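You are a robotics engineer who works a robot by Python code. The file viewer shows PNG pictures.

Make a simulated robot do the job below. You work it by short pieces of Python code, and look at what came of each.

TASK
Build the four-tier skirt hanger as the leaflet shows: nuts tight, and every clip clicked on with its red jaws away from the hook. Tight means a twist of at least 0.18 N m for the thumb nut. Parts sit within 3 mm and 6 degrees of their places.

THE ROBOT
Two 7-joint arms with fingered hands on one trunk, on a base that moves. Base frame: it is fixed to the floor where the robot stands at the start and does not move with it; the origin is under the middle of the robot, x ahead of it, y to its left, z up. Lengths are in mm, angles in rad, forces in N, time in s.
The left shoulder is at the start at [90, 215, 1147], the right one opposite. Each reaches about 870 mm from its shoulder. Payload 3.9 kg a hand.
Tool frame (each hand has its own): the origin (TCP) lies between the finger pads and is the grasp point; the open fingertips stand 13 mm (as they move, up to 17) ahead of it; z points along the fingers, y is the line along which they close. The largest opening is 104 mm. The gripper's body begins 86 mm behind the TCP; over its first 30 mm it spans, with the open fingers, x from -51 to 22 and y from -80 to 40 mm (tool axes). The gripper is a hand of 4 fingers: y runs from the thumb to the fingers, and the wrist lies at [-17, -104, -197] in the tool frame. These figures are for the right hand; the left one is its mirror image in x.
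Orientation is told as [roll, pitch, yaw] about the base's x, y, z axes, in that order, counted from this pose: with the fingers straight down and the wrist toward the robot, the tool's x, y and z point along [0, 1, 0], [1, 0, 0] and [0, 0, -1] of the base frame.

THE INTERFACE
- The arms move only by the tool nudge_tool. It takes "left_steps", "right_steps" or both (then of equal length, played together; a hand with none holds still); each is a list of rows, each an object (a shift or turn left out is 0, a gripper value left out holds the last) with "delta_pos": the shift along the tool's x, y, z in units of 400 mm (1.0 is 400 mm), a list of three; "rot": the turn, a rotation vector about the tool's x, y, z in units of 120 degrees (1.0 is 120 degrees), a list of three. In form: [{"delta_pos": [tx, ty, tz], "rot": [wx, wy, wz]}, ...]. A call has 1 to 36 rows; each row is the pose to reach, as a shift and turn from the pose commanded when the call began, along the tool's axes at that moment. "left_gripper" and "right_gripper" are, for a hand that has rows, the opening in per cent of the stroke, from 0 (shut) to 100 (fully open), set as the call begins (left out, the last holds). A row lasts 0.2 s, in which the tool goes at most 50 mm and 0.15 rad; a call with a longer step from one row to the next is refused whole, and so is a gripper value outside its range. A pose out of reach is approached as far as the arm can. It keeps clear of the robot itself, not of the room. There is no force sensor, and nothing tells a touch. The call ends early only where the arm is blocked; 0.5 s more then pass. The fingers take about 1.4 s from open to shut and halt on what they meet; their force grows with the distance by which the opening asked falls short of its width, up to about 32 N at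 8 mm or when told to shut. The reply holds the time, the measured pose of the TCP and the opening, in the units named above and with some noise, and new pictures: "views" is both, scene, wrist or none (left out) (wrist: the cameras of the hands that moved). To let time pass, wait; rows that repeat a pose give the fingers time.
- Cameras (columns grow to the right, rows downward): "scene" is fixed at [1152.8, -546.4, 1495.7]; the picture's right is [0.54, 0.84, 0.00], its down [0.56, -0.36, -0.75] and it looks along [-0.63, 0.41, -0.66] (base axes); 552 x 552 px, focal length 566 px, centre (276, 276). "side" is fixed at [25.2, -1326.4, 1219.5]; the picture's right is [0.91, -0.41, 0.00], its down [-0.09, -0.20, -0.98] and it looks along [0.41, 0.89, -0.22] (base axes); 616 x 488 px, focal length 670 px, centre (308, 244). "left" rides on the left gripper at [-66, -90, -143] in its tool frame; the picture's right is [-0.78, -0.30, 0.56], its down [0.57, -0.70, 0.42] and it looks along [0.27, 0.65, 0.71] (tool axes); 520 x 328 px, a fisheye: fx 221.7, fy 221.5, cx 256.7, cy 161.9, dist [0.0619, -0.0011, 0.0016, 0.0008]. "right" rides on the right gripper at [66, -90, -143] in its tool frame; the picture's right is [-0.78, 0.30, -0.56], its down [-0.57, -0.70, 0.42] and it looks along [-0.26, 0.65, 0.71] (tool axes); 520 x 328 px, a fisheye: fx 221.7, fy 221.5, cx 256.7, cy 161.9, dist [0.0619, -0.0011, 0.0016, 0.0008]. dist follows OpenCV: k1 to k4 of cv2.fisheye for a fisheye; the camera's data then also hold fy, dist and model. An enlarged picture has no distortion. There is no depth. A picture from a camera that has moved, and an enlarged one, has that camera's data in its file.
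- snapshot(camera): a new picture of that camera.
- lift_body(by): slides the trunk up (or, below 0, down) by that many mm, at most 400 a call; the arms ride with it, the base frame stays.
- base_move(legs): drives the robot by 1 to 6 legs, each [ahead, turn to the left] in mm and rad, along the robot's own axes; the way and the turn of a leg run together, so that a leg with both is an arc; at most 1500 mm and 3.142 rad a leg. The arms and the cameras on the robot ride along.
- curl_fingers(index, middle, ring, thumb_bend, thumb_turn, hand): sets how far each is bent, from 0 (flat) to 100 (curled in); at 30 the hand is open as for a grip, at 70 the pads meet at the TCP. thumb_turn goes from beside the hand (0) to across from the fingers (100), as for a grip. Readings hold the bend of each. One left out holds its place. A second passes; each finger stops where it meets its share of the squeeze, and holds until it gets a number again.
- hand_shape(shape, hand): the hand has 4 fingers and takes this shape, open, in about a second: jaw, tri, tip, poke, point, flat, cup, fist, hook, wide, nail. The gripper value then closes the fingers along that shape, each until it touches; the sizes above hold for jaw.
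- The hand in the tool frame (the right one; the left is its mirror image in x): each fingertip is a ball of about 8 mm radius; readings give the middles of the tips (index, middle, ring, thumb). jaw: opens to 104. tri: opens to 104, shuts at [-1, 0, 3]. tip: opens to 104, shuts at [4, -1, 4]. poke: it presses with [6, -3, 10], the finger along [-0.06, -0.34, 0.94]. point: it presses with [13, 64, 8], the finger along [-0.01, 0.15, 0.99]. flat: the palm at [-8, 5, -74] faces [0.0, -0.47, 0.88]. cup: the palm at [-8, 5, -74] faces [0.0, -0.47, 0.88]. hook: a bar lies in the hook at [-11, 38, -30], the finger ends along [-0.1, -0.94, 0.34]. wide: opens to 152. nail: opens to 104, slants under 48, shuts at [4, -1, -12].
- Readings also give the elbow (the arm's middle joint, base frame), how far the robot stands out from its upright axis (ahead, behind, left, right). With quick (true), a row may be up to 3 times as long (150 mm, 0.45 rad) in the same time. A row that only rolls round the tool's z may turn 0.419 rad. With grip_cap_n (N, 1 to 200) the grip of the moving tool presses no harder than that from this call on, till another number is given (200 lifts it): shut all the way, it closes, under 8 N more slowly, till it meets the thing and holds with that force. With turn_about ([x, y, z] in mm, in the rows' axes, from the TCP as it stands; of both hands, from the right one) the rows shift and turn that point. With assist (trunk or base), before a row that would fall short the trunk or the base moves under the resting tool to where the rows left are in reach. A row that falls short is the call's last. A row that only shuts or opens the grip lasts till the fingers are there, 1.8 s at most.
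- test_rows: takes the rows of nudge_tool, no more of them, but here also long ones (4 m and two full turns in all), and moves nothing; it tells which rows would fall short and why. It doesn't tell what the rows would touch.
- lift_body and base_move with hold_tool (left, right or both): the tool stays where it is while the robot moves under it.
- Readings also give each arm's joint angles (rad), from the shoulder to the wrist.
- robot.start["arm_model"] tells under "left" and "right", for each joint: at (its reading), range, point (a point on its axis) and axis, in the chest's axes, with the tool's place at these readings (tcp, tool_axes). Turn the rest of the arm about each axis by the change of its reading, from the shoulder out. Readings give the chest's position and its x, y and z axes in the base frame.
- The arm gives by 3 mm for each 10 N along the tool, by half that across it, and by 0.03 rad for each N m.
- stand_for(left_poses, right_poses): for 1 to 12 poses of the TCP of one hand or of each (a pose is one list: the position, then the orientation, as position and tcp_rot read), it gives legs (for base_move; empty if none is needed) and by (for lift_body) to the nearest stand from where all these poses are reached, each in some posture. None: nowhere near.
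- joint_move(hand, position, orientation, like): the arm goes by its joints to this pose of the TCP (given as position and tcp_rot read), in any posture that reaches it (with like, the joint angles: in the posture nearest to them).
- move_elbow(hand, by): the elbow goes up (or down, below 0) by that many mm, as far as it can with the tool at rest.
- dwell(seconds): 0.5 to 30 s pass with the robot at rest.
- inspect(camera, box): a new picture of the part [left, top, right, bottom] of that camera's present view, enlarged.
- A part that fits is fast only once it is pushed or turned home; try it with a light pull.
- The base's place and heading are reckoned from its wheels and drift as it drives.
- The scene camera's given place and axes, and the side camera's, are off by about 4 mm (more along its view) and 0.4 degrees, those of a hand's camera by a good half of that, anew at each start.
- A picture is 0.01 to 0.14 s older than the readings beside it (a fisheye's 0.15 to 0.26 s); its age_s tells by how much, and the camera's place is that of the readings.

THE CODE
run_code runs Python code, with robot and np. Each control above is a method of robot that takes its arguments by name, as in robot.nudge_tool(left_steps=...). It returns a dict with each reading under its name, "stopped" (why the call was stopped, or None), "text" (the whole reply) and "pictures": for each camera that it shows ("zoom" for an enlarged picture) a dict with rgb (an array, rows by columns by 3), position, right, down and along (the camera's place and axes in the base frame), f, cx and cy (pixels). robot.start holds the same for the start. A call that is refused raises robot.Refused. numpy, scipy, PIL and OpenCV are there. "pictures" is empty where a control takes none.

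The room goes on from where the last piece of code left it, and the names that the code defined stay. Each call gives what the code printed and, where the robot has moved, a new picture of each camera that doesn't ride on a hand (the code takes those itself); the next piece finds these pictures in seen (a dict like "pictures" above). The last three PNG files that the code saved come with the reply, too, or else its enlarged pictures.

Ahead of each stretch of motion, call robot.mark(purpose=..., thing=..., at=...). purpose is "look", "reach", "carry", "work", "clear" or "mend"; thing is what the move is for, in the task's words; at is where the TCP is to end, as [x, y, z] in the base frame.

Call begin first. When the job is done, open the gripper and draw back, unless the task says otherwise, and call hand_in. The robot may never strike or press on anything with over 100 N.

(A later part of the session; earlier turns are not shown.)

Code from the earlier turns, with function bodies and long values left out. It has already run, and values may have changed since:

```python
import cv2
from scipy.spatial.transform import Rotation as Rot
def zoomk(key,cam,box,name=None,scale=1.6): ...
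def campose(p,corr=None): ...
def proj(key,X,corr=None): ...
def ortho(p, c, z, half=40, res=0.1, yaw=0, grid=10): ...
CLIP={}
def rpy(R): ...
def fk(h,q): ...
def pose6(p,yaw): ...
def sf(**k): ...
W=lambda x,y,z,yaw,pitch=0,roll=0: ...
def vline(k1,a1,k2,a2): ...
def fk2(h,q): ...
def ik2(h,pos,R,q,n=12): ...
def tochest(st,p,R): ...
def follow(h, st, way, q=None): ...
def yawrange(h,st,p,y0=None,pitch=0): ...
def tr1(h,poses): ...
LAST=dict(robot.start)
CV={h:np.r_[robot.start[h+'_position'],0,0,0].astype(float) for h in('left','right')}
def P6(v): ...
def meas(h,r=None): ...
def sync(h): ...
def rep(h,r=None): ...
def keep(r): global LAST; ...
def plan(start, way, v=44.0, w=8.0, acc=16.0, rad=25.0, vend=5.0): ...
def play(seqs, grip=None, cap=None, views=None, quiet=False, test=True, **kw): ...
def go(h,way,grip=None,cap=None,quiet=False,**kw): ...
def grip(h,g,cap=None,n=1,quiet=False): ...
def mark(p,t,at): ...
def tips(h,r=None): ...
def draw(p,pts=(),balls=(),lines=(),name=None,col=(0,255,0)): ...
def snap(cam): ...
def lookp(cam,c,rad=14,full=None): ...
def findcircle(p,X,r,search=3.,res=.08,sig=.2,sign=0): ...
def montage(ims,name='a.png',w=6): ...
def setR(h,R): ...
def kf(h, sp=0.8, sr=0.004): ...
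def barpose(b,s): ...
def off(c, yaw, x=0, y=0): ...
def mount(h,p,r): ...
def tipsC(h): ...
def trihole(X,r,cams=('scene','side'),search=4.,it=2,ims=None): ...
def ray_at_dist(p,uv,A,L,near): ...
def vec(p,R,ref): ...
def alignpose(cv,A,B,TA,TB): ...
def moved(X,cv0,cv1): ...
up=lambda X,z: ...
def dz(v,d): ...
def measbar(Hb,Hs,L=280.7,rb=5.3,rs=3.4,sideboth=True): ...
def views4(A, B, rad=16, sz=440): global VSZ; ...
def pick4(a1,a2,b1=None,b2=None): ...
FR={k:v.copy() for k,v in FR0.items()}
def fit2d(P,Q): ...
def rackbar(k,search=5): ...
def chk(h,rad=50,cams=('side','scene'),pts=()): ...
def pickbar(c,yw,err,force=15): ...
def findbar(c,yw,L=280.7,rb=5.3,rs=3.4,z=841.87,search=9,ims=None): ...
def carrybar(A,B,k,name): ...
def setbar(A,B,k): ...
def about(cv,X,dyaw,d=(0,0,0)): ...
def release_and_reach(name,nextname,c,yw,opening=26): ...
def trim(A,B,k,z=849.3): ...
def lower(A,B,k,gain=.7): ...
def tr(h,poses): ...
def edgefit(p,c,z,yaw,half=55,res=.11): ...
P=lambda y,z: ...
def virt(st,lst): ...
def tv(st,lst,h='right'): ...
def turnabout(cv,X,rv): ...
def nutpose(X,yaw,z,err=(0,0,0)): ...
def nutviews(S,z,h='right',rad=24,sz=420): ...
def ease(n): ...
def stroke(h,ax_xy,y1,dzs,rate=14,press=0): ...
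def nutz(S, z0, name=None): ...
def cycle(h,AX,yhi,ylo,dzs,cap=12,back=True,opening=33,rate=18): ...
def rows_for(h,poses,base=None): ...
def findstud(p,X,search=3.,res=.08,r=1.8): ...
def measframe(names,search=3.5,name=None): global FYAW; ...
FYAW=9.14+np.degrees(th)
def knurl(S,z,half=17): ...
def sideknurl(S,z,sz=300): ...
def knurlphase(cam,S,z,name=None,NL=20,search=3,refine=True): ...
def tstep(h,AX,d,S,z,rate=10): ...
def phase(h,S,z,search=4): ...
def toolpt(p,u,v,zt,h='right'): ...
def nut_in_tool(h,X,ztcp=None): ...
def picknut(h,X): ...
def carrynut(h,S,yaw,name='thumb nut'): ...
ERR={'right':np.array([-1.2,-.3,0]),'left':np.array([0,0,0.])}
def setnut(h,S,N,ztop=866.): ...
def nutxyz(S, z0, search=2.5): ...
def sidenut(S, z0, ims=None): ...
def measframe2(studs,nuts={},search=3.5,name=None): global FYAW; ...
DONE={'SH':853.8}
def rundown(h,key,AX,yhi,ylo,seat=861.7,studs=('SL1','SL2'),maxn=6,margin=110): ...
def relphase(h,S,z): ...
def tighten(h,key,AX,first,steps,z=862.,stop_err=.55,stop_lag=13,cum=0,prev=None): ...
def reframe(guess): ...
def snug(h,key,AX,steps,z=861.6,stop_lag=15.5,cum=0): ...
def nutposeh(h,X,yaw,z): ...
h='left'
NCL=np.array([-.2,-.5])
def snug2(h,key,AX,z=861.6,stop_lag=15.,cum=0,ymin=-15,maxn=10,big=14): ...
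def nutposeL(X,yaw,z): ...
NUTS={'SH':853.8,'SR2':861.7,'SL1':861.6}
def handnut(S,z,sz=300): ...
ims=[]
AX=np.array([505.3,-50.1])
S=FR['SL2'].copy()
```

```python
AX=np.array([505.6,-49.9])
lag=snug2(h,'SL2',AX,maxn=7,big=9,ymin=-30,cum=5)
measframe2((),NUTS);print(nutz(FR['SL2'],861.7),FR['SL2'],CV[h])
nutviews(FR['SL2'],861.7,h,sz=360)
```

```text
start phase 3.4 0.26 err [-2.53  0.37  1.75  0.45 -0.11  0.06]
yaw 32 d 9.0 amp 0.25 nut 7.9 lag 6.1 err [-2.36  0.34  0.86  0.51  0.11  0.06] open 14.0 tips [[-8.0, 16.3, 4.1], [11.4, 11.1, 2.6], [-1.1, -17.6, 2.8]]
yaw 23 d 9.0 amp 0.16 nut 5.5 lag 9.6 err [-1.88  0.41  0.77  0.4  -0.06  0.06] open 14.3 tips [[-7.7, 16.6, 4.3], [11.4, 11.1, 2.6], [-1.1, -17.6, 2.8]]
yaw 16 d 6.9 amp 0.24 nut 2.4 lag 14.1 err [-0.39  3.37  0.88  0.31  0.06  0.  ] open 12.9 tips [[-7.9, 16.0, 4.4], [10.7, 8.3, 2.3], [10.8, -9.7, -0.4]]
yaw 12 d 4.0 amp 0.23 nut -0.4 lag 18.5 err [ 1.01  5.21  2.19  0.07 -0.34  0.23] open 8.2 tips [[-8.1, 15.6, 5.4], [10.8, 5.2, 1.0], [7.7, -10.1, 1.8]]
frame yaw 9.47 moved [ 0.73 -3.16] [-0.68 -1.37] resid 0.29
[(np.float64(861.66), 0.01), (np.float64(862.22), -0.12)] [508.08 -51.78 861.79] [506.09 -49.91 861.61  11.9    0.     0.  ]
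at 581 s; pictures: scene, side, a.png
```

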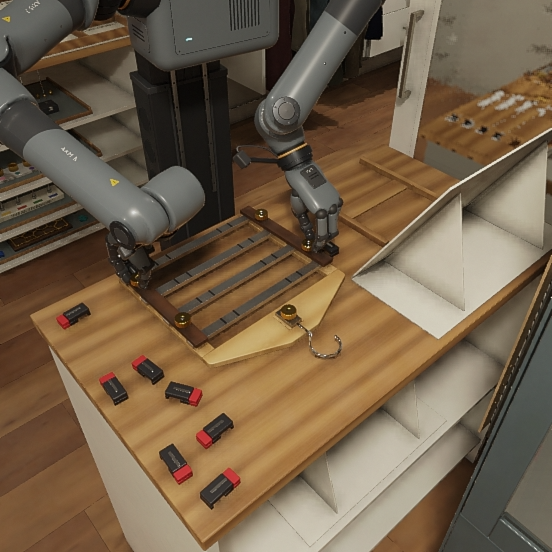

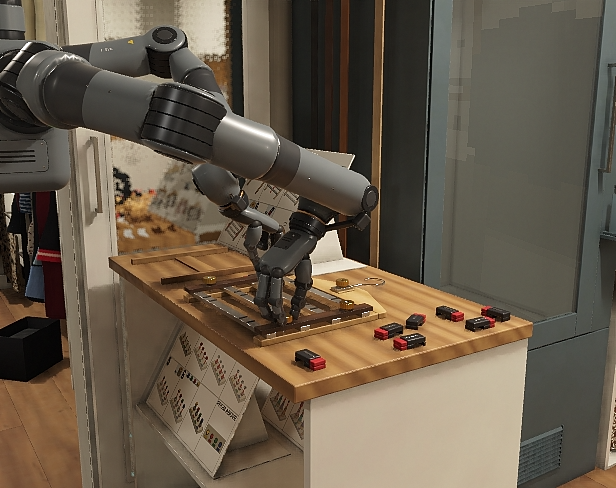

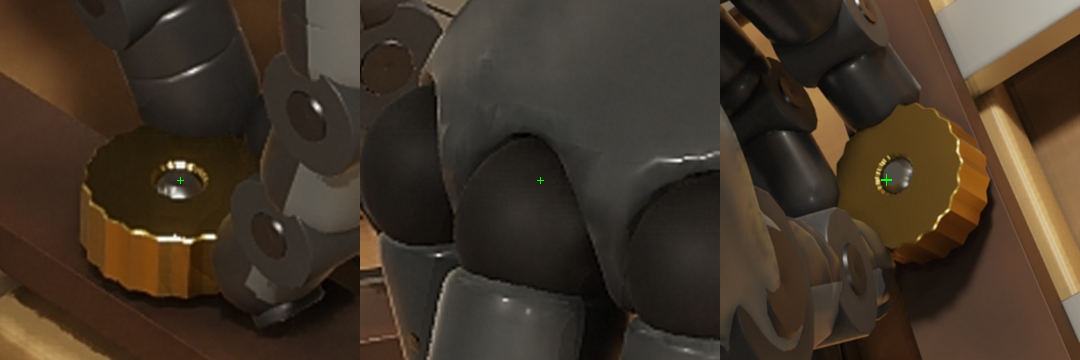

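```python
mark('mend','thumb nut',up(FR['SL2'],862))
grip(h,38,cap=12)
measframe2((),NUTS);print(nutz(FR['SL2'],861.7),FR['SL2'],CV[h]);rep('right')
print(nut_in_tool(h,up(FR['SL2'],861.6))[0])
nutviews(FR['SL2'],861.7,h,sz=360)
```

```text
left t 582.5 meas [504.9  -50.4  861.4   11.86  -0.17  -0.06] err [-1.19 -0.49 -0.21 -0.04 -0.17 -0.06] open 40.3 stopped None
   tips [[-9.0, 28.0, 3.3], [10.6, 28.4, 4.1], [30.0, -7.5, -53.5], [0.8, -29.0, 3.2]] bend [55.0, 55.0, 95.0, 54.0, 100.0] q [1.838, 0.339, -2.009, 1.585, -2.005, 1.04, -1.07] elbow [372.3, 180.2, 1308.3] chest [0.7, -0.5, 1224.7]
frame yaw 9.5 moved [-0.16  0.01] [-0.07 -0.11] resid 0.18
[(np.float64(861.69), -0.06), (np.float64(861.16), -0.05)] [507.86 -51.83 861.79] [506.09 -49.91 861.61  11.9    0.     0.  ]
right t 582.5 meas [ 428.4  -353.4   862.2   197.8    -0.06   -0.11] err [-2.78 -0.86  0.5  -0.2  -0.06 -0.11] open 17.1 stopped None
   tips [[7.9, 15.2, 4.2], [-11.4, 18.2, 4.7], [-29.9, -5.6, -64.0], [-0.2, -16.4, 2.1]] bend [65.0, 62.0, 100.0, 63.0, 100.0] q [0.864, 1.222, -1.178, 1.45, -1.614, 1.847, 0.093] elbow [242.0, -458.3, 1178.6] chest [0.7, -0.5, 1224.7]
[-2.09  3.69 -0.09]
at 582 s; pictures: scene, side, a.png
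```

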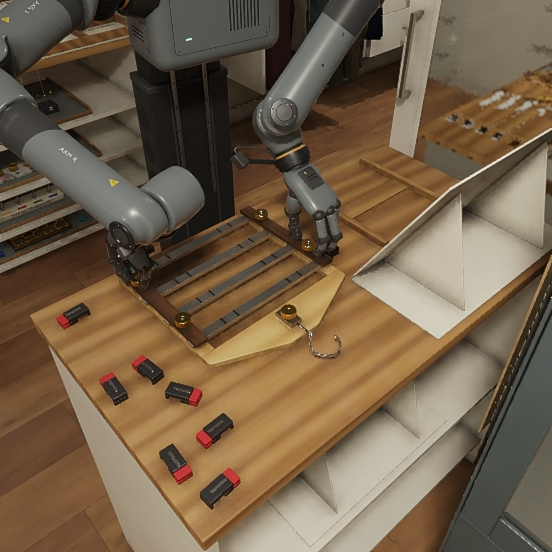

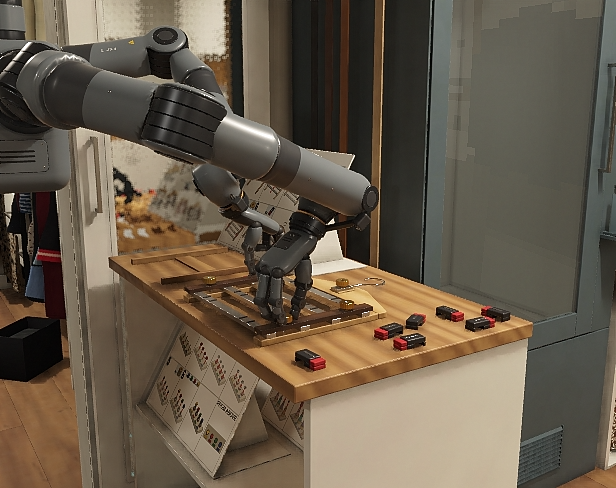

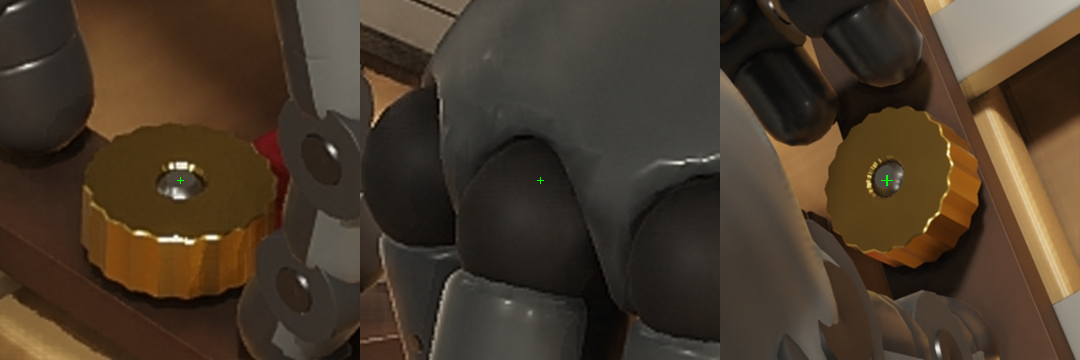

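```python
S=FR['SL2'].copy();t=nutposeL(S,20,861.2);t[:2]+=[-.5,0]
mark('work','thumb nut',t)
go(h,[(t,3)],vend=2,quiet=True);grip(h,0,cap=25)
AX=off(CV[h],CV[h][3],*NCL)
p0,a=phase(h,S,861.6);cum=0;th0=np.array(LAST['left_fingertips'][3])
for i in range(7):
    d=5 if cum<7 else 3
    play({h:stroke(h,AX,CV[h][3]-d,0,rate=9)},quiet=True)
    p1,a=phase(h,S,861.6);tn=(p0-p1-d/2+9)%18-9+d/2;p0=p1;cum+=d-tn;e=meas(h)-CV[h];th=np.array(LAST['left_fingertips'][3])
    print('yaw',round(CV[h][3]),'amp',a,'nut',round(tn,1),'lag',round(cum,1),'err',e,'open',LAST[h+'_opening'],'tips',[LAST[h+'_fingertips'][i] for i in(0,1,3)])
    if cum>12.5 or abs(th[0]-th0[0])>3.2:break
nutviews(FR['SL2'],861.7,h,sz=360)
```

```text
left t 587.7 meas [508.   -51.3  860.1   19.71  -0.06   0.  ] err [-0.36  0.17 -1.1  -0.29 -0.06  0.  ] open 16.2 stopped None
   tips [[-7.6, 14.9, 4.3], [10.7, 13.8, 4.0], [30.3, -7.6, -58.8], [0.9, -19.2, 1.7]] bend [64.0, 66.0, 99.0, 61.0, 100.0] q [1.817, 0.302, -1.988, 1.517, -1.941, 1.119, -1.018] elbow [372.9, 173.0, 1297.1] chest [0.7, -0.6, 1224.7]
yaw 15 amp 0.22 nut 1.5 lag 3.5 err [ 0.21  1.01 -1.    0.41  0.11  0.06] open 15.5 tips [[-7.6, 14.9, 4.3], [11.8, 13.8, 3.4], [-0.5, -18.9, 2.6]]
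yaw 10 amp 0.3 nut 0.1 lag 8.4 err [-0.62  0.15  0.5   0.37  0.    0.23] open 15.4 tips [[-7.9, 16.5, 4.2], [11.8, 13.8, 3.4], [-2.2, -17.7, 3.0]]
yaw 7 amp 0.25 nut 1.0 lag 10.4 err [-0.73  0.37  0.5   0.39 -0.06  0.23] open 15.3 tips [[-7.9, 16.5, 4.2], [11.8, 13.8, 3.4], [-2.2, -17.7, 3.0]]
yaw 4 amp 0.2 nut 0.6 lag 12.8 err [-0.74  0.5   0.5   0.64  0.    0.29] open 14.8 tips [[-7.9, 16.5, 4.2], [11.5, 11.8, 3.5], [-2.2, -17.7, 3.0]]
at 591 s; pictures: scene, side, a.png
```

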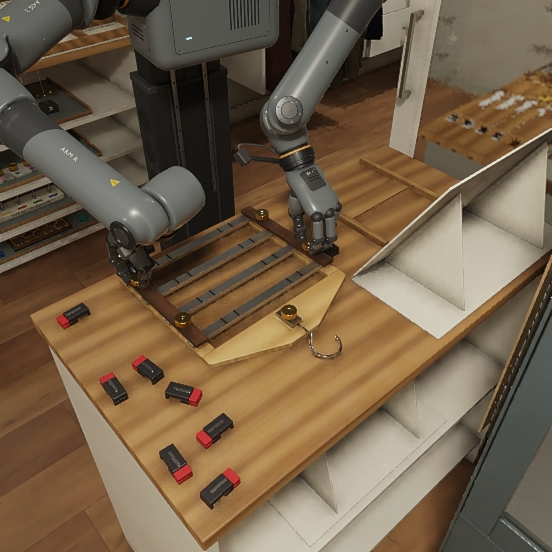

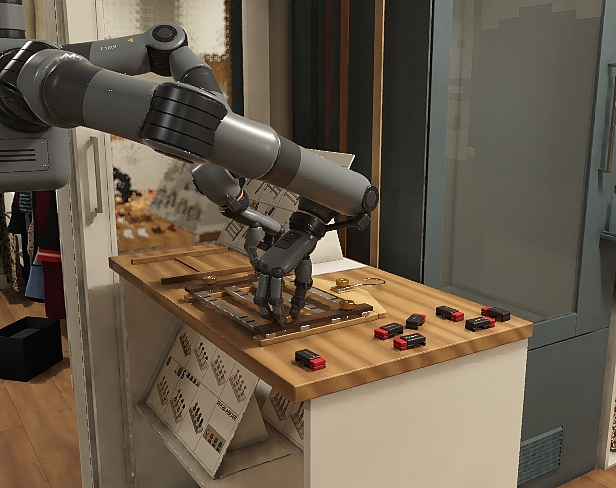

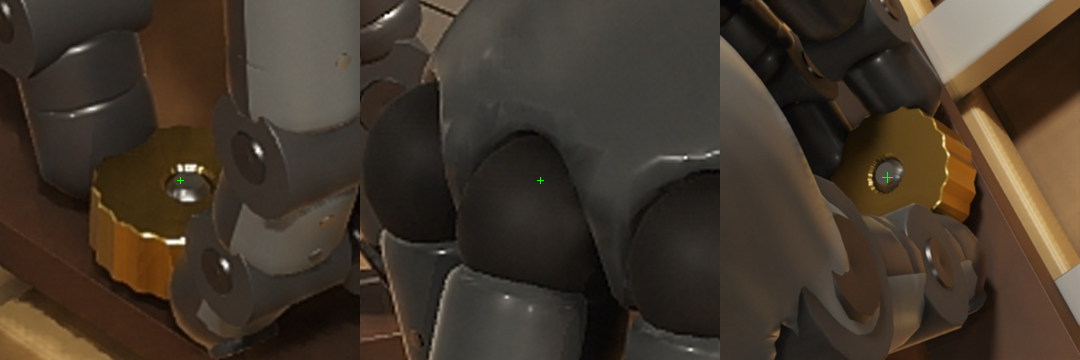

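```python
DONE['SL2']=861.6
ims=[]
for cam,c in (('side',(421,-465,828)),('side',(600,-463,828)),('side',(757,-441,828)),('scene',(421,-465,828)),('scene',(817,-409,828)),('scene',(742,-375,828))):
    X=np.array(c,float);full=snap(cam);u,v=proj(full,X);hs=min(full['rgb'].shape[:2])/12.
    p=zoomk('_',cam,[u-hs,v-hs,u+hs,v+hs],scale=1);u,v=proj(p,X);hh=36*p['f']/np.linalg.norm(X-p['position']);k=440/(2*hh)
    M=np.array([[k,0,-(u-hh)*k],[0,k,-(v-hh)*k]]);im=cv2.warpAffine(p['rgb'].astype(np.uint8),M,(440,440),flags=cv2.INTER_CUBIC)
    ims.append((255*(im/255.)**.65).astype(np.uint8))
montage(ims,'a.png',3)
print(CLIP)
```

```text
{'C1': (array([ 415.2 , -451.11,  836.3 ]), np.float64(-78.29709851977866)), 'C2': (array([ 605.25, -404.28,  836.3 ]), np.float64(-164.1098555568913)), 'C3': (array([ 610.46, -463.16,  836.3 ]), np.float64(-175.57044070102228)), 'C4': (array([ 649.61, -392.59,  836.3 ]), np.float64(39.600026576674985)), 'C5': (array([ 736.65, -360.18,  836.3 ]), np.float64(-78.69006752597964)), 'C6': (array([ 740.14, -441.33,  836.3 ]), np.float64(3.2473427903227994)), 'C7': (array([ 819.42, -423.18,  836.3 ]), np.float64(102.48546749085693)), 'C8': (array([514.23,  -2.16, 836.3 ]), np.float64(-174.7691928244471))}
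at 591 s; pictures: a.png
```

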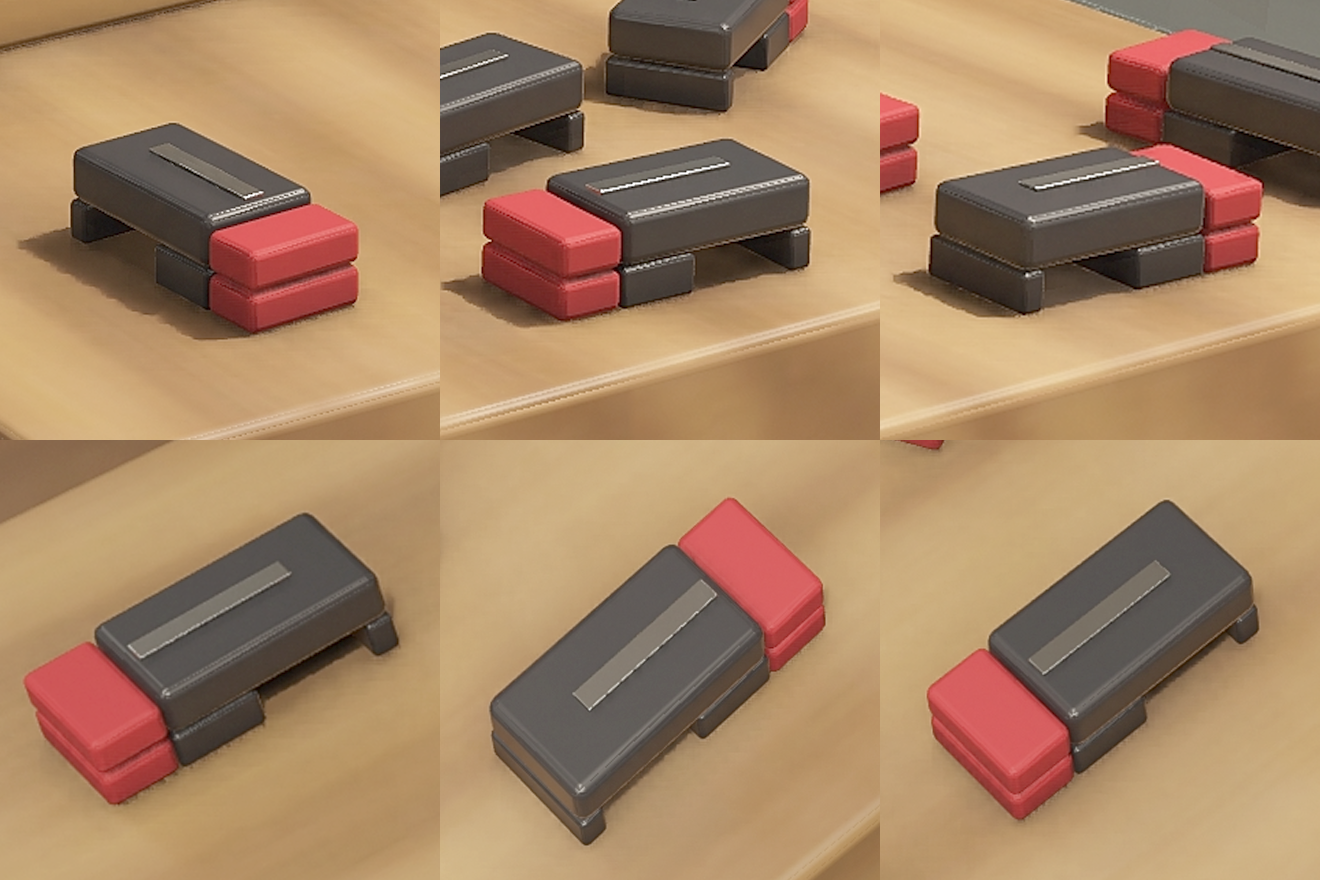

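```python
from scipy.spatial import ConvexHull
from scipy.optimize import minimize
def rbox(s0,s1,w,z0,z1,r=1.0):
    k=r*.42;P=[]
    for a,sa in((s0,1),(s1,-1)):
        for b,sb in((-w/2,1),(w/2,-1)):
            for c,sc in((z0,1),(z1,-1)):
                P+=[(a,b+sb*r,c+sc*r),(a+sa*r,b,c+sc*r),(a+sa*r,b+sb*r,c),(a+sa*k,b+sb*k,c+sc*k)]
    return np.array(P)
SHP=dict(a=12.5,b=23.5,c=9.4,L=36.5,W=22,Wr=21.5,h1=7,h2=15.5,r2=14.2,e=.3)
def clipmodel(S=None):
    S=S or SHP
    return [(1,rbox(-S['a']-S['e'],-S['c'],S['W'],0,S['h1'],.8)),(1,rbox(S['c'],S['b'],S['W'],0,S['h1'],.8)),(1,rbox(-S['a'],S['b'],S['W'],S['h1'],S['h2'],1.4)),(2,rbox(S['b'],S['L'],S['Wr'],0,S['r2'],1.3))]
def cworld(P,pose):
    pose=np.r_[pose,np.zeros(6-len(pose))]  # x,y,z(bottom),heading,pitch,roll
    return P@Rot.from_euler('xyz',[pose[5],pose[4],pose[3]],degrees=True).as_matrix().T+pose[:3]
def crop(cam,X,rad=36,sz=300,full=None):
    X=np.array(X,float);p=lookp(cam,X,rad*.75,full);u,v=proj(p,X);hh=rad*p['f']/np.linalg.norm(X-p['position']);k=sz/(2*hh)
    M=np.array([[k,0,-(u-hh)*k+.5*k-.5],[0,k,-(v-hh)*k+.5*k-.5]]);q=dict(p)
    q['rgb']=cv2.warpAffine(p['rgb'].astype(np.uint8),M,(sz,sz),flags=cv2.INTER_CUBIC,borderMode=cv2.BORDER_REPLICATE)
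    q['f']=p['f']*k;q['cx']=(p['cx']-(u-hh))*k;q['cy']=(p['cy']-(v-hh))*k
    if 'fy' in q and q['fy']:q['fy']=p['fy']*k
    return q
def classes(p):
    g=cv2.GaussianBlur(p['rgb'].astype(np.float32),(0,0),.8)+3;R,G,B=g[...,0],g[...,1],g[...,2]
    red=np.clip(((R-G)/R-.42)/.25,0,1)*np.clip((B/G-.7)/.2,0,1);blk=np.clip((B/R-.52)/.22,0,1)*(1-red)
    return blk,red
def render(p,pose,M,ss=3):
    n=p['rgb'].shape[0];im=np.zeros((n*ss,n*ss),np.uint8);o=campose(p)[0]
    parts=[(c,cworld(P,pose)) for c,P in M]
    Rm=Rot.from_euler('z',pose[3],degrees=True).as_matrix();redfront=(Rm.T@(o-np.array(pose[:3])))[0]>SHP['b']
    parts.sort(key=lambda t:(t[0]==2)==redfront)
    for c,P in parts:
        uv=(proj(p,P)*ss-.5).astype(np.float32);cv2.fillConvexPoly(im,np.round(cv2.convexHull(uv)*16).astype(np.int32),c,cv2.LINE_8,4)
    return [cv2.resize((im==c).astype(np.float32),(n,n),interpolation=cv2.INTER_AREA) for c in(1,2)]
def ccost(views,pose,M,wb=1):
    e=0
    for p,(blk,red) in views:
        b,r=render(p,pose,M,2);e+=wb*(b*(1-2*blk)).sum()+(r*(1-2*red)).sum()
    return e
def overlay(p,pose,M=None,gam=.7):
    b,r=render(p,pose,M or clipmodel());im=(255*(p['rgb']/255.)**gam).astype(np.uint8).copy()
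    for m,col in((b,(0,255,0)),(r,(0,255,255))):
        cs,_=cv2.findContours((m>.5).astype(np.uint8),cv2.RETR_LIST,cv2.CHAIN_APPROX_NONE)
        for c in cs:
            for u,v in c[::4,0]:im[v,u]=col
    return im
CP={}
for k,(X,hd) in CLIP.items():
    u=np.array([np.cos(np.radians(hd)),np.sin(np.radians(hd))]);CP[k]=np.r_[X[:2]+u*3,820.1,hd]
fs,fd=snap('scene'),snap('side')
VW={}
for k in('C1','C3','C5','C6','C7','C2','C4'):
    c=cworld(np.array([12,0,8.]),CP[k]);VW[k]=[(p,classes(p)) for p in([crop('scene',c,full=fs)]+([crop('side',c,full=fd)] if k in('C1','C3','C6') else[]))]
def fitpose(k,M,it=120):
    f=lambda d:ccost(VW[k],CP[k]+[d[0],d[1],0,d[2]*2],M)
    r=minimize(f,np.zeros(3),method='Nelder-Mead',options=dict(initial_simplex=np.r_[np.zeros((1,3)),np.eye(3)*.8],maxfev=it,xatol=.02,fatol=1));CP[k]=CP[k]+[r.x[0],r.x[1],0,r.x[2]*2]
for rnd in range(3):
    M=clipmodel()
    for k in VW:fitpose(k,M,70)
    for key in SHP:
        best=[]
        for d in(-.8,-.4,-.2,0,.2,.4,.8):
            S_=dict(SHP);S_[key]+=d;M=clipmodel(S_);best.append((sum(ccost(VW[k],CP[k],M) for k in('C1','C3','C6','C7')),d))
        SHP[key]=round(SHP[key]+min(best)[1],2)
    print(SHP)
for k in VW:print(k,CP[k])
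montage([overlay(p,CP[k]) for k in VW for p,_ in VW[k]],'a.png',5)
```

```text
{'a': 12.5, 'b': 23.7, 'c': 10.2, 'L': 35.7, 'W': 21.2, 'Wr': 21.3, 'h1': 7.8, 'h2': 15.5, 'r2': 13.8, 'e': -0.1}
{'a': 12.9, 'b': 23.7, 'c': 10.4, 'L': 35.9, 'W': 20.8, 'Wr': 21.3, 'h1': 8.6, 'h2': 15.5, 'r2': 14.0, 'e': -0.5}
{'a': 13.1, 'b': 23.7, 'c': 10.4, 'L': 35.9, 'W': 20.6, 'Wr': 21.3, 'h1': 9.4, 'h2': 15.7, 'r2': 14.0, 'e': -0.9}
C1 [ 416.95 -454.86  820.1   -78.34]
C3 [ 607.86 -463.79  820.1  -175.19]
C5 [ 738.29 -364.33  820.1   -78.09]
C6 [ 745.27 -442.4   820.1     4.24]
C7 [ 819.57 -420.18  820.1   102.05]
C2 [ 602.26 -405.52  820.1  -163.84]
C4 [ 653.06 -390.78  820.1    39.22]
at 591 s; pictures: a.png
```

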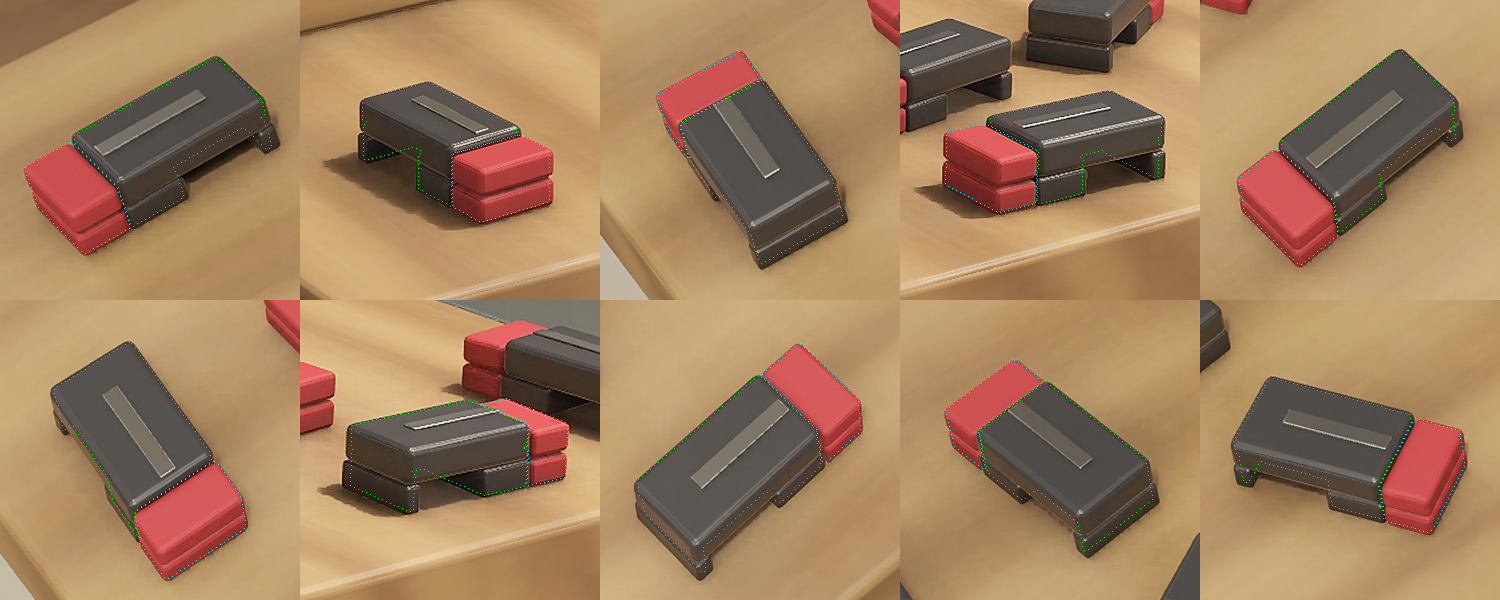

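```python
SHP.update(a=13,b=24,c=9.4,L=36,W=22,Wr=21.6,h1=7.2,h2=16,r2=14.2,e=0)
def classes(p):
    g=cv2.GaussianBlur(p['rgb'].astype(np.float32),(0,0),.8)+3;R,G,B=g[...,0],g[...,1],g[...,2]
    red=np.clip(((R-G)/R-.42)/.25,0,1)*np.clip((B/G-.7)/.2,0,1)
    blk=np.maximum(np.clip((B/R-.46)/.16,0,1),np.clip((62-R)/30,0,1))*(1-red)
    return blk,red
for k in VW:VW[k]=[(p,classes(p)) for p,_ in VW[k]]
M=clipmodel()
for k in VW:fitpose(k,M,90);print(k,CP[k])
for key in SHP:
    best=[]
    for d in(-.8,-.4,-.2,0,.2,.4,.8):
        S_=dict(SHP);S_[key]+=d;best.append((sum(ccost(VW[k],CP[k],clipmodel(S_)) for k in('C1','C3','C6','C7','C5')),d))
    print(key,min(best)[1],end='; ')
montage([cv2.resize(overlay(p,CP[k]),(450,450),interpolation=cv2.INTER_NEAREST) for k in('C1','C3','C6') for p,_ in VW[k]],'a.png',3)
```

```text
C1 [ 417.08 -454.73  820.1   -78.36]
C3 [ 608.18 -463.73  820.1  -175.25]
C5 [ 738.38 -364.3   820.1   -78.39]
C6 [ 745.03 -442.18  820.1     4.04]
C7 [ 819.87 -420.45  820.1   102.46]
C2 [ 602.92 -405.53  820.1  -164.25]
C4 [ 653.2  -390.94  820.1    39.41]
a 0; b 0; c -0.8; L 0; W -0.8; Wr -0.4; h1 0.8; h2 -0.2; r2 -0.2; e 0;
at 591 s; pictures: a.png
```

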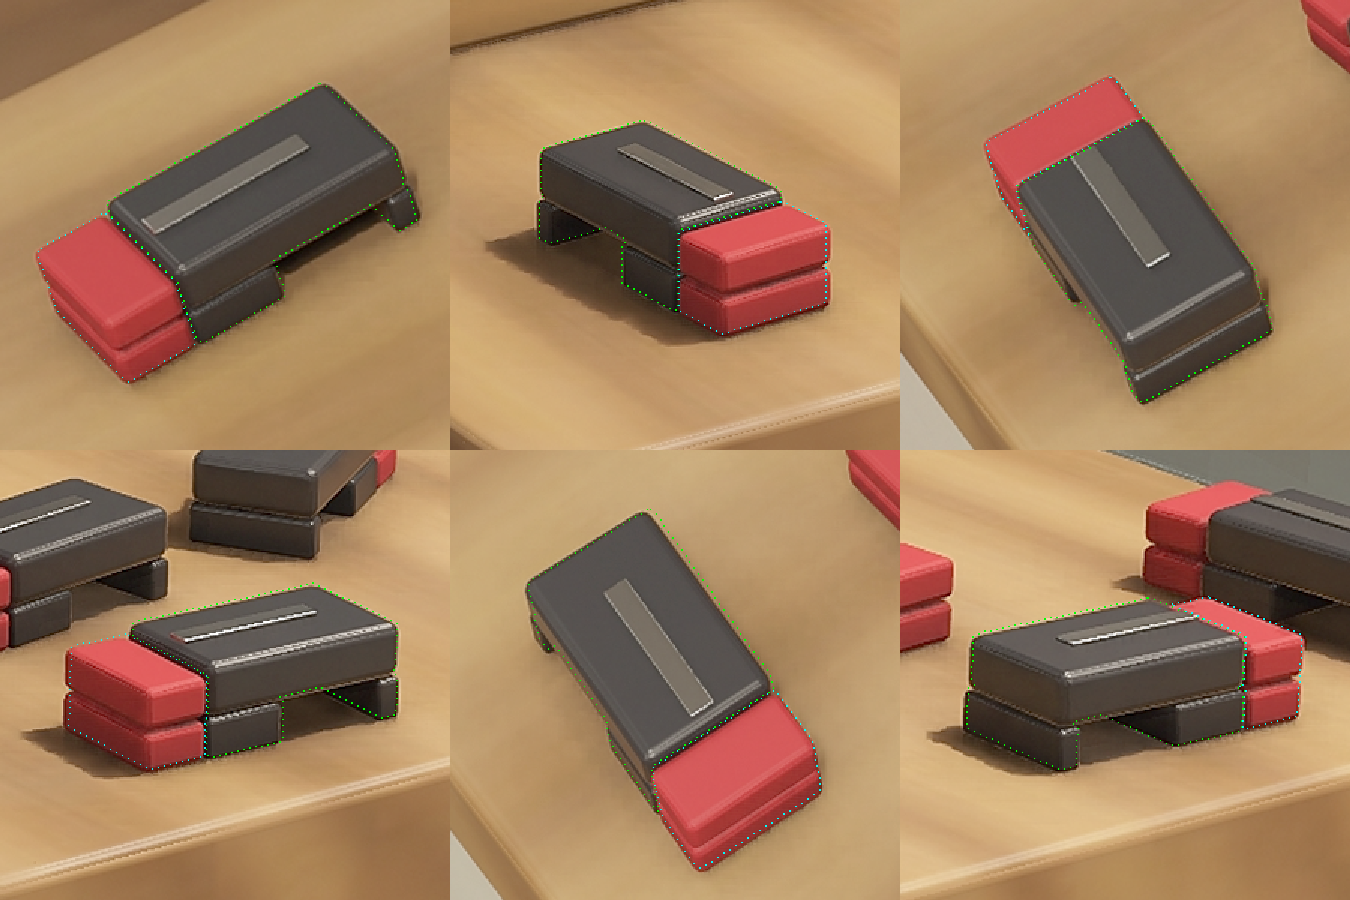

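```python
h='left';CP['C8']=np.array([513.0,-3.8,820.1,-174.6])
def handpose(cp,s,w,zt,dyaw,h):
    # TCP over the clip's point (s,w), zt over its bottom; the hand's yaw = heading+dyaw
    X=cworld(np.array([s,w,zt]),cp);return np.r_[X-ERR[h],cp[3]+dyaw,0,0]
t=handpose(CP['C8'],11.5,1.2,14.1,180,h);print(t)
mark('reach','clip',t)
c0=CV[h].copy();a=dz(c0,22);b=t.copy();b[2]=a[2]
play({h:[c0]+list(plan(c0,[(a,14),(b,25),(dz(t,24),14)],rad=12))},grip=60,cap=12)
c=cworld(np.array([12,0,8.]),CP['C8'])
V8=[crop('scene',c,44,440),crop('left',c,44,440)]
montage([overlay(p,CP['C8']) for p in V8],'a.png');print(tipsC(h))
```

```text
[502.26  -6.08 834.2    5.4    0.     0.  ]
left t 593.8 meas [500.6   -5.9  858.8    5.21   0.06  -0.06] err [-1.66  0.18  0.6  -0.19  0.06 -0.06] open 62.2 stopped None
   tips [[-10.2, 38.4, 3.9], [10.5, 39.0, 4.2], [29.6, -6.9, -53.7], [-0.3, -40.3, 3.5]] bend [46.0, 46.0, 95.0, 47.0, 99.0] q [1.855, 0.468, -2.079, 1.733, -2.124, 0.934, -1.077] elbow [372.6, 217.1, 1321.6] chest [-0.5, 0.2, 1225.2]
[[541.45 -12.62 854.3 ]
 [540.1    8.05 854.  ]
 [492.61  22.74 911.9 ]
 [462.17 -10.17 854.7 ]]
at 594 s; pictures: scene, side, a.png
```

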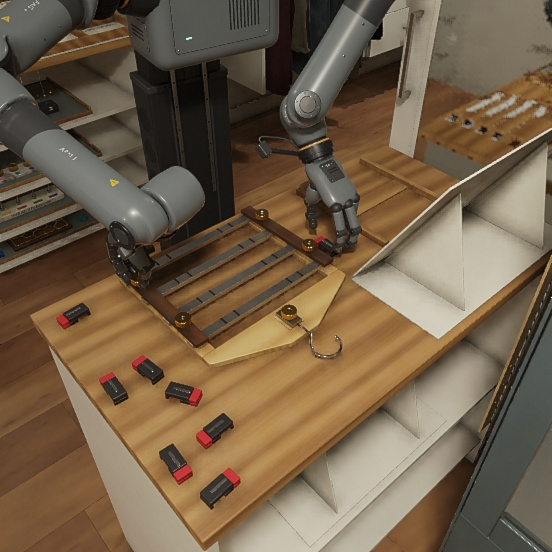

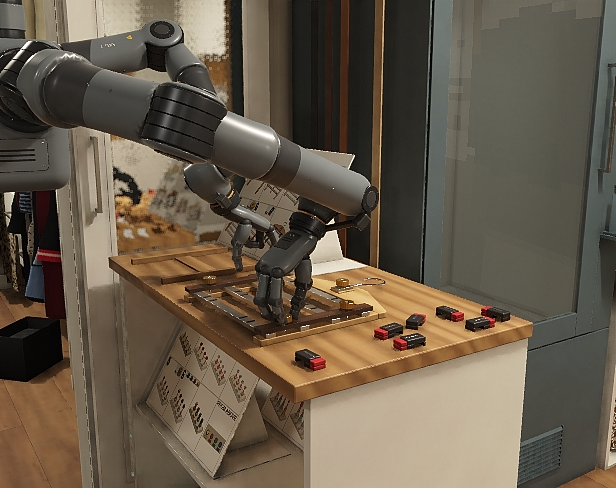

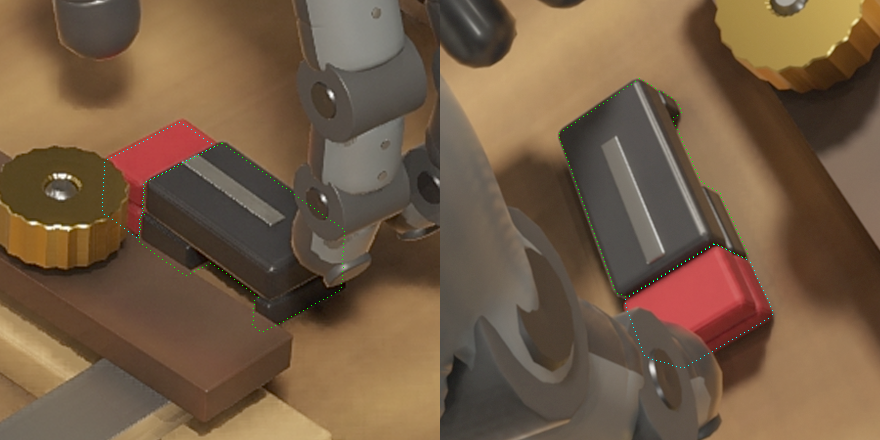

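```python
t=handpose(CP['C8'],11.5,.6,14.1,180,h)
go(h,[(dz(t,9),8),(t,5)],rad=2,vend=3,quiet=True);grip(h,0,cap=15)
V8=[crop('scene',c,44,440),crop('left',c,44,440)]
montage([overlay(p,CP['C8']) for p in V8],'a.png');print(tipsC(h))
NUTS={'SH':853.8,'SR2':861.7,'SL1':861.6,'SL2':861.6};measframe2((),NUTS,name='b.png')
def slot(k):
    i=k[1];A,B=FR['PR'+i],FR['PL'+i];u=(B-A)/np.linalg.norm(B-A);X=(A+B)/2+u*71.5*(1 if k[0]=='L' else -1)
    return np.r_[X[:2],832.8,FYAW+180]
print({k:slot(k) for k in('L1','L2','L3','L4','R1','R2','R3','R4')})
def slotview(k,cam='scene',full=None,half=22,sz=300):
    s=slot(k);p=lookp(cam,up(s[:3],840),half,full);im=ortho(p,s,840.7,half=half,res=2*half/sz,yaw=FYAW,grid=0).copy();r=sz/2/half
    for w in(-11,11):cv2.line(im,(int(sz/2+w*r),0),(int(sz/2+w*r),sz),(0,255,0),1)
    for w in(-9,9):cv2.line(im,(0,int(sz/2+w*r)),(sz,int(sz/2+w*r)),(0,255,255),1)
    return im
fs=snap('scene');montage([slotview(k,full=fs) for k in('L1','L2','L3','L4','R1','R2','R3','R4')],'c.png',4)
```

```text
left t 596.2 meas [501.5   -5.7  834.8    5.21   0.06  -0.06] err [-0.71 -0.22  0.6  -0.19  0.06 -0.06] open 44.0 stopped None
   tips [[-8.6, 29.4, 4.6], [11.6, 29.0, 4.3], [30.0, -6.9, -56.1], [-0.2, -32.1, 3.2]] bend [53.0, 54.0, 96.0, 53.0, 100.0] q [1.805, 0.428, -2.093, 1.691, -2.171, 0.93, -1.045] elbow [377.1, 210.9, 1305.3] chest [-0.5, 0.2, 1225.2]
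[[532.29 -11.27 829.6 ]
 [529.99   8.8  829.9 ]
 [492.51  23.74 890.3 ]
 [470.27  -8.7  831.  ]]
frame yaw 9.35 moved [0.71 0.41] [0.23 1.03] resid 0.18
{'L1': array([ 359.9 , -145.12,  832.8 ,  189.35]), 'L2': array([ 423.89, -134.56,  832.8 ,  189.35]), 'L3': array([ 487.97, -124.07,  832.8 ,  189.35]), 'L4': array([ 551.99, -113.49,  832.8 ,  189.35]), 'R1': array([ 383.14, -286.22,  832.8 ,  189.35]), 'R2': array([ 447.1 , -275.66,  832.8 ,  189.35]), 'R3': array([ 511.12, -265.18,  832.8 ,  189.35]), 'R4': array([ 575.13, -254.61,  832.8 ,  189.35])}
at 596 s; pictures: scene, side, a.png, b.png, c.png
```

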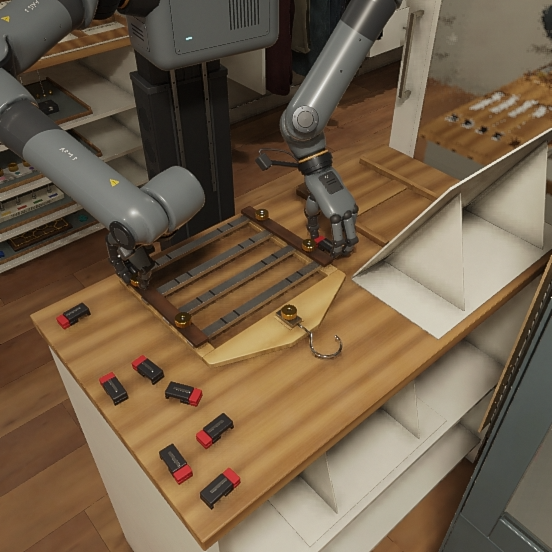

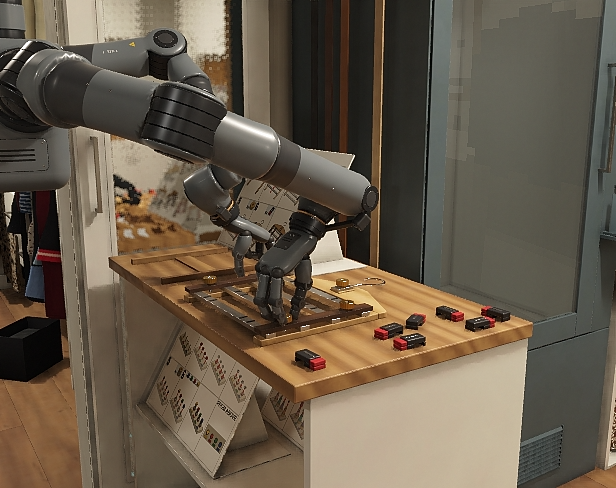

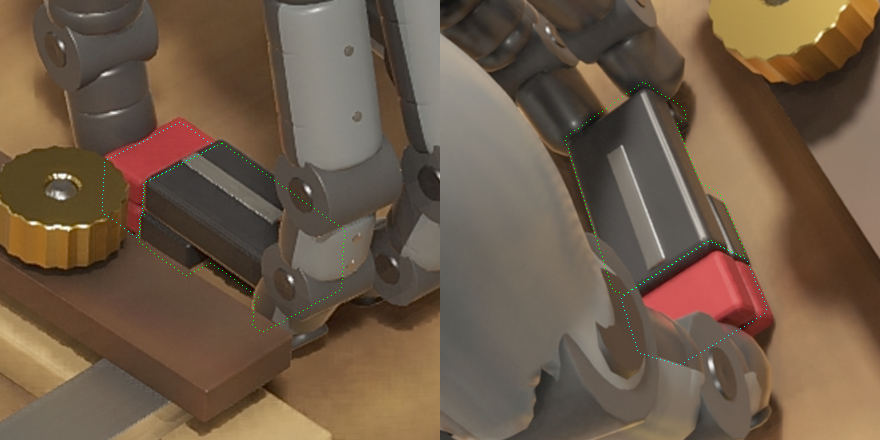

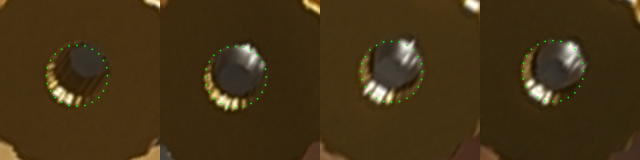

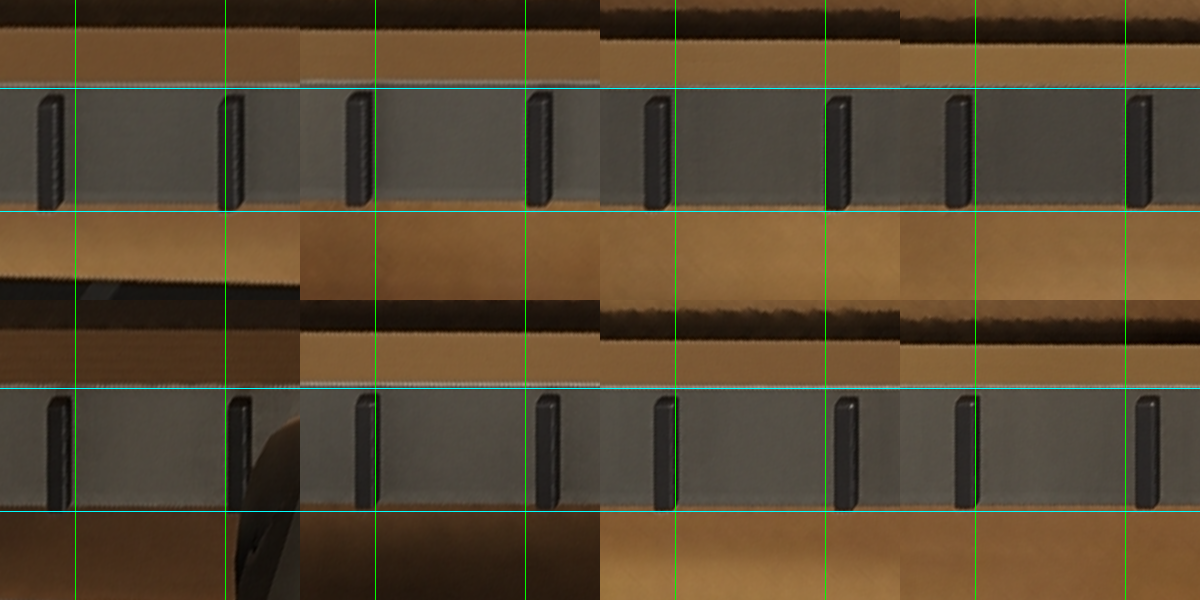

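```python
SOFF={'L1':1.3,'L2':.2,'L3':.4,'L4':.2,'R1':0,'R2':-1,'R3':-.9,'R4':-1.05}
def slot(k):
    i=k[1];A,B=FR['PR'+i],FR['PL'+i];u=(B-A)/np.linalg.norm(B-A);X=(A+B)/2+u*(71.5*(1 if k[0]=='L' else -1)+SOFF[k])
    return np.r_[X[:2],832.8,FYAW+180]
def carrypose(h,cp,tp):
    # hand pose that takes the held clip from pose cp to pose tp (level)
    c0=CV[h];d=tp[3]-cp[3];X=cp[:3]-ERR[h];return about(c0,X,d,tp[:3]-cp[:3])
sl=slot('L1');cp=CP['C8'].copy();cp[3]+=360
t=carrypose(h,cp,sl);print(t);mark('carry','clip',t)
c0=CV[h].copy();a=dz(c0,52);b=t.copy();b[2]=a[2]
go(h,[(dz(c0,14),8),(a,25),(b,40),(dz(t,11.2),10)],rad=20)
HP=sl+[0,0,11.2,0]
def clipviews(cp,h,rad=36,sz=440,cams=('scene','side'),name='a.png'):
    c=cworld(np.array([11.5,0,6.]),cp);V=[crop(k,c,rad,sz) for k in list(cams)+[h]]
    montage([overlay(p,cp) for p in V],name);return V
V=clipviews(HP,h)
```

```text
[ 349.04 -146.29  846.9     9.35    0.      0.  ]
left t 599.2 meas [ 347.9  -145.6   858.6     9.34    0.11    0.06] err [-1.14  0.69  0.5  -0.01  0.11  0.06] open 43.4 stopped None
   tips [[-9.5, 28.8, 3.8], [11.6, 29.0, 4.3], [29.6, -3.3, -64.6], [-1.2, -32.1, 3.3]] bend [54.0, 54.0, 100.0, 54.0, 99.0] q [1.888, -0.016, -1.857, 1.637, -1.957, 1.29, -0.798] elbow [345.5, 78.6, 1288.8] chest [0.2, 0.8, 1227.5]
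at 599 s; pictures: scene, side, a.png
```

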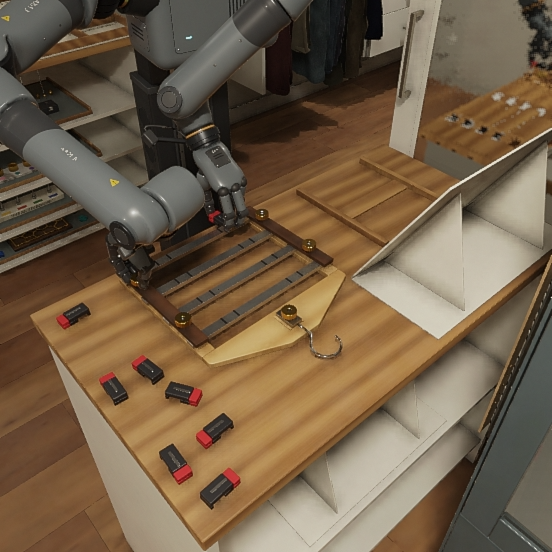

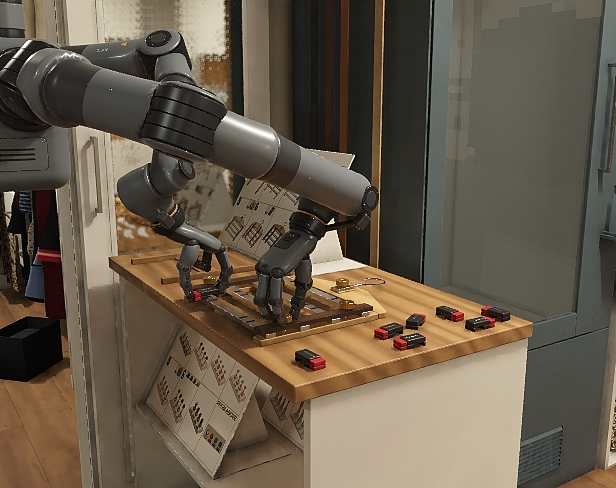

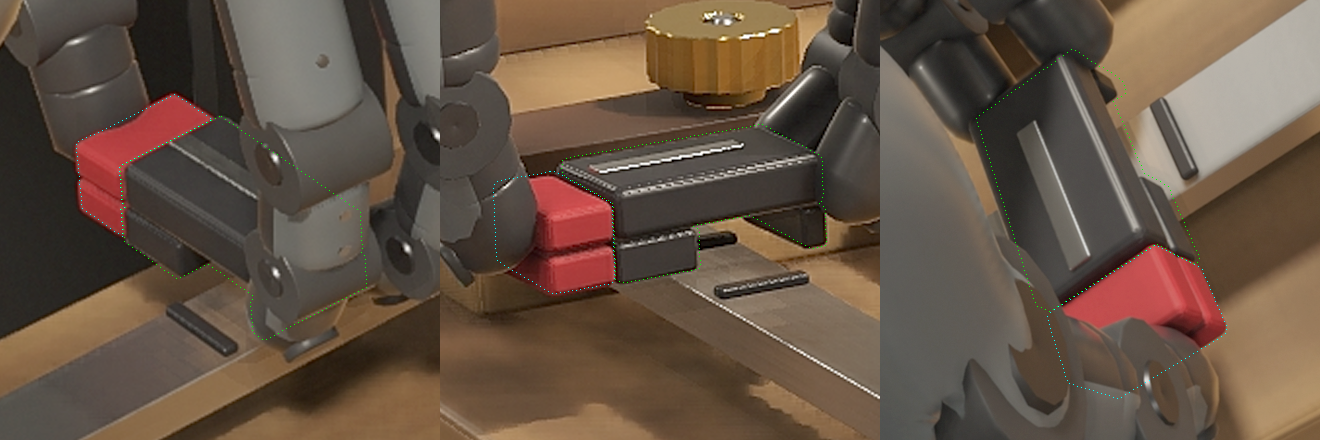

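```python
def edgeprep(p):
    g=np.log(p['rgb'].astype(np.float32)+20);g=cv2.GaussianBlur(g,(0,0),1.2)
    return cv2.Sobel(g,-1,1,0)/8,cv2.Sobel(g,-1,0,1)/8
def ecost(views,pose,M):
    e=0
    for p,(gx,gy) in views:
        b,r=render(p,pose,M,3)
        for m,wt in((b+r,1),(r,1)):
            m=cv2.GaussianBlur(m,(0,0),.8);mx=cv2.Sobel(m,-1,1,0)/8;my=cv2.Sobel(m,-1,0,1)/8;a=np.hypot(mx,my);i=a>.01
            d=(gx[i]*(mx[i]/a[i])[:,None]+gy[i]*(my[i]/a[i])[:,None]);e-=wt*(a[i]*((d*d).sum(-1))**.25).sum()
    return e
def clipfit(V,cp,free='swzh',it=160,step=.7):
    M=clipmodel();views=[(p,edgeprep(p)) for p in V];cp=np.r_[cp,np.zeros(6-len(cp))]
    u=np.array([np.cos(np.radians(cp[3])),np.sin(np.radians(cp[3]))])
    B={'s':np.r_[u,0,0,0,0],'w':np.r_[-u[1],u[0],0,0,0,0],'z':np.r_[0,0,1,0,0,0],'h':np.r_[0,0,0,2,0,0],'p':np.r_[0,0,0,0,2,0],'r':np.r_[0,0,0,0,0,3]}
    A=np.array([B[k] for k in free],float);n=len(A);x=np.zeros(n)
    for st in(step*1.6,step*.6):
        r=minimize(lambda d:ecost(views,cp+d@A,M),x,method='Nelder-Mead',options=dict(initial_simplex=x+np.r_[np.zeros((1,n)),np.eye(n)*st],maxfev=it//2,xatol=.02,fatol=.01));x=r.x
    print('  fit',{k:round(float(v*abs(B[k]).max()**(k in'hpr')),2) for k,v in zip(free,x)},'score',round(-r.fun,1))
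    return cp+x@A
def seeclip(cp,free='szp',cams=('side',),rad=36,sz=300,it=120):
    c=cworld(np.array([11.5,0,6.]),cp);V=[crop(k,c,rad,sz) for k in cams];q=clipfit(V,cp,free,it);return q,[overlay(p,q) for p in V]
q,ims=seeclip(HP,'swzhp',('side','scene'),it=240);print(q)
tH=t.copy();mark('work','clip',tH);IM=ims
for d in(3,0):
    go(h,[(dz(tH,d),3)],vend=2,cap=25,quiet=True);print('cmd',d,'err',meas(h)-CV[h],LAST[h+'_fingertips'])
    q,ims=seeclip(sl+[0,0,max(d,1.2),0]);IM+=ims;print('bottom',q[2])
montage(IM,'a.png',4)
V=clipviews(q,h,name='b.png')
```

```text
fit {'s': 0.4, 'w': -1.1, 'z': -0.46, 'h': 1.81, 'p': 0.0} score 676.5
[ 359.12 -142.81  843.54  191.16    0.      0.  ]
cmd 3 err [-1.34  1.39  2.7   0.16 -0.17  0.  ] [[-9.5, 28.8, 3.8], [11.4, 28.4, 4.6], [29.6, -3.3, -64.6], [0.0, -31.8, 3.3]]
  fit {'s': 1.27, 'z': 0.81, 'p': -3.51} score 271.5
bottom 836.6135826164233
cmd 0 err [-0.24 -1.41  2.   -0.24 -0.11  0.06] [[-9.3, 24.0, 2.8], [10.4, 28.0, 3.9], [29.6, -3.3, -64.6], [1.1, -31.0, 2.8]]
  fit {'s': 0.38, 'z': 0.86, 'p': 1.11} score 304.0
bottom 834.8599526191131
at 601 s; pictures: scene, side, a.png, b.png
```

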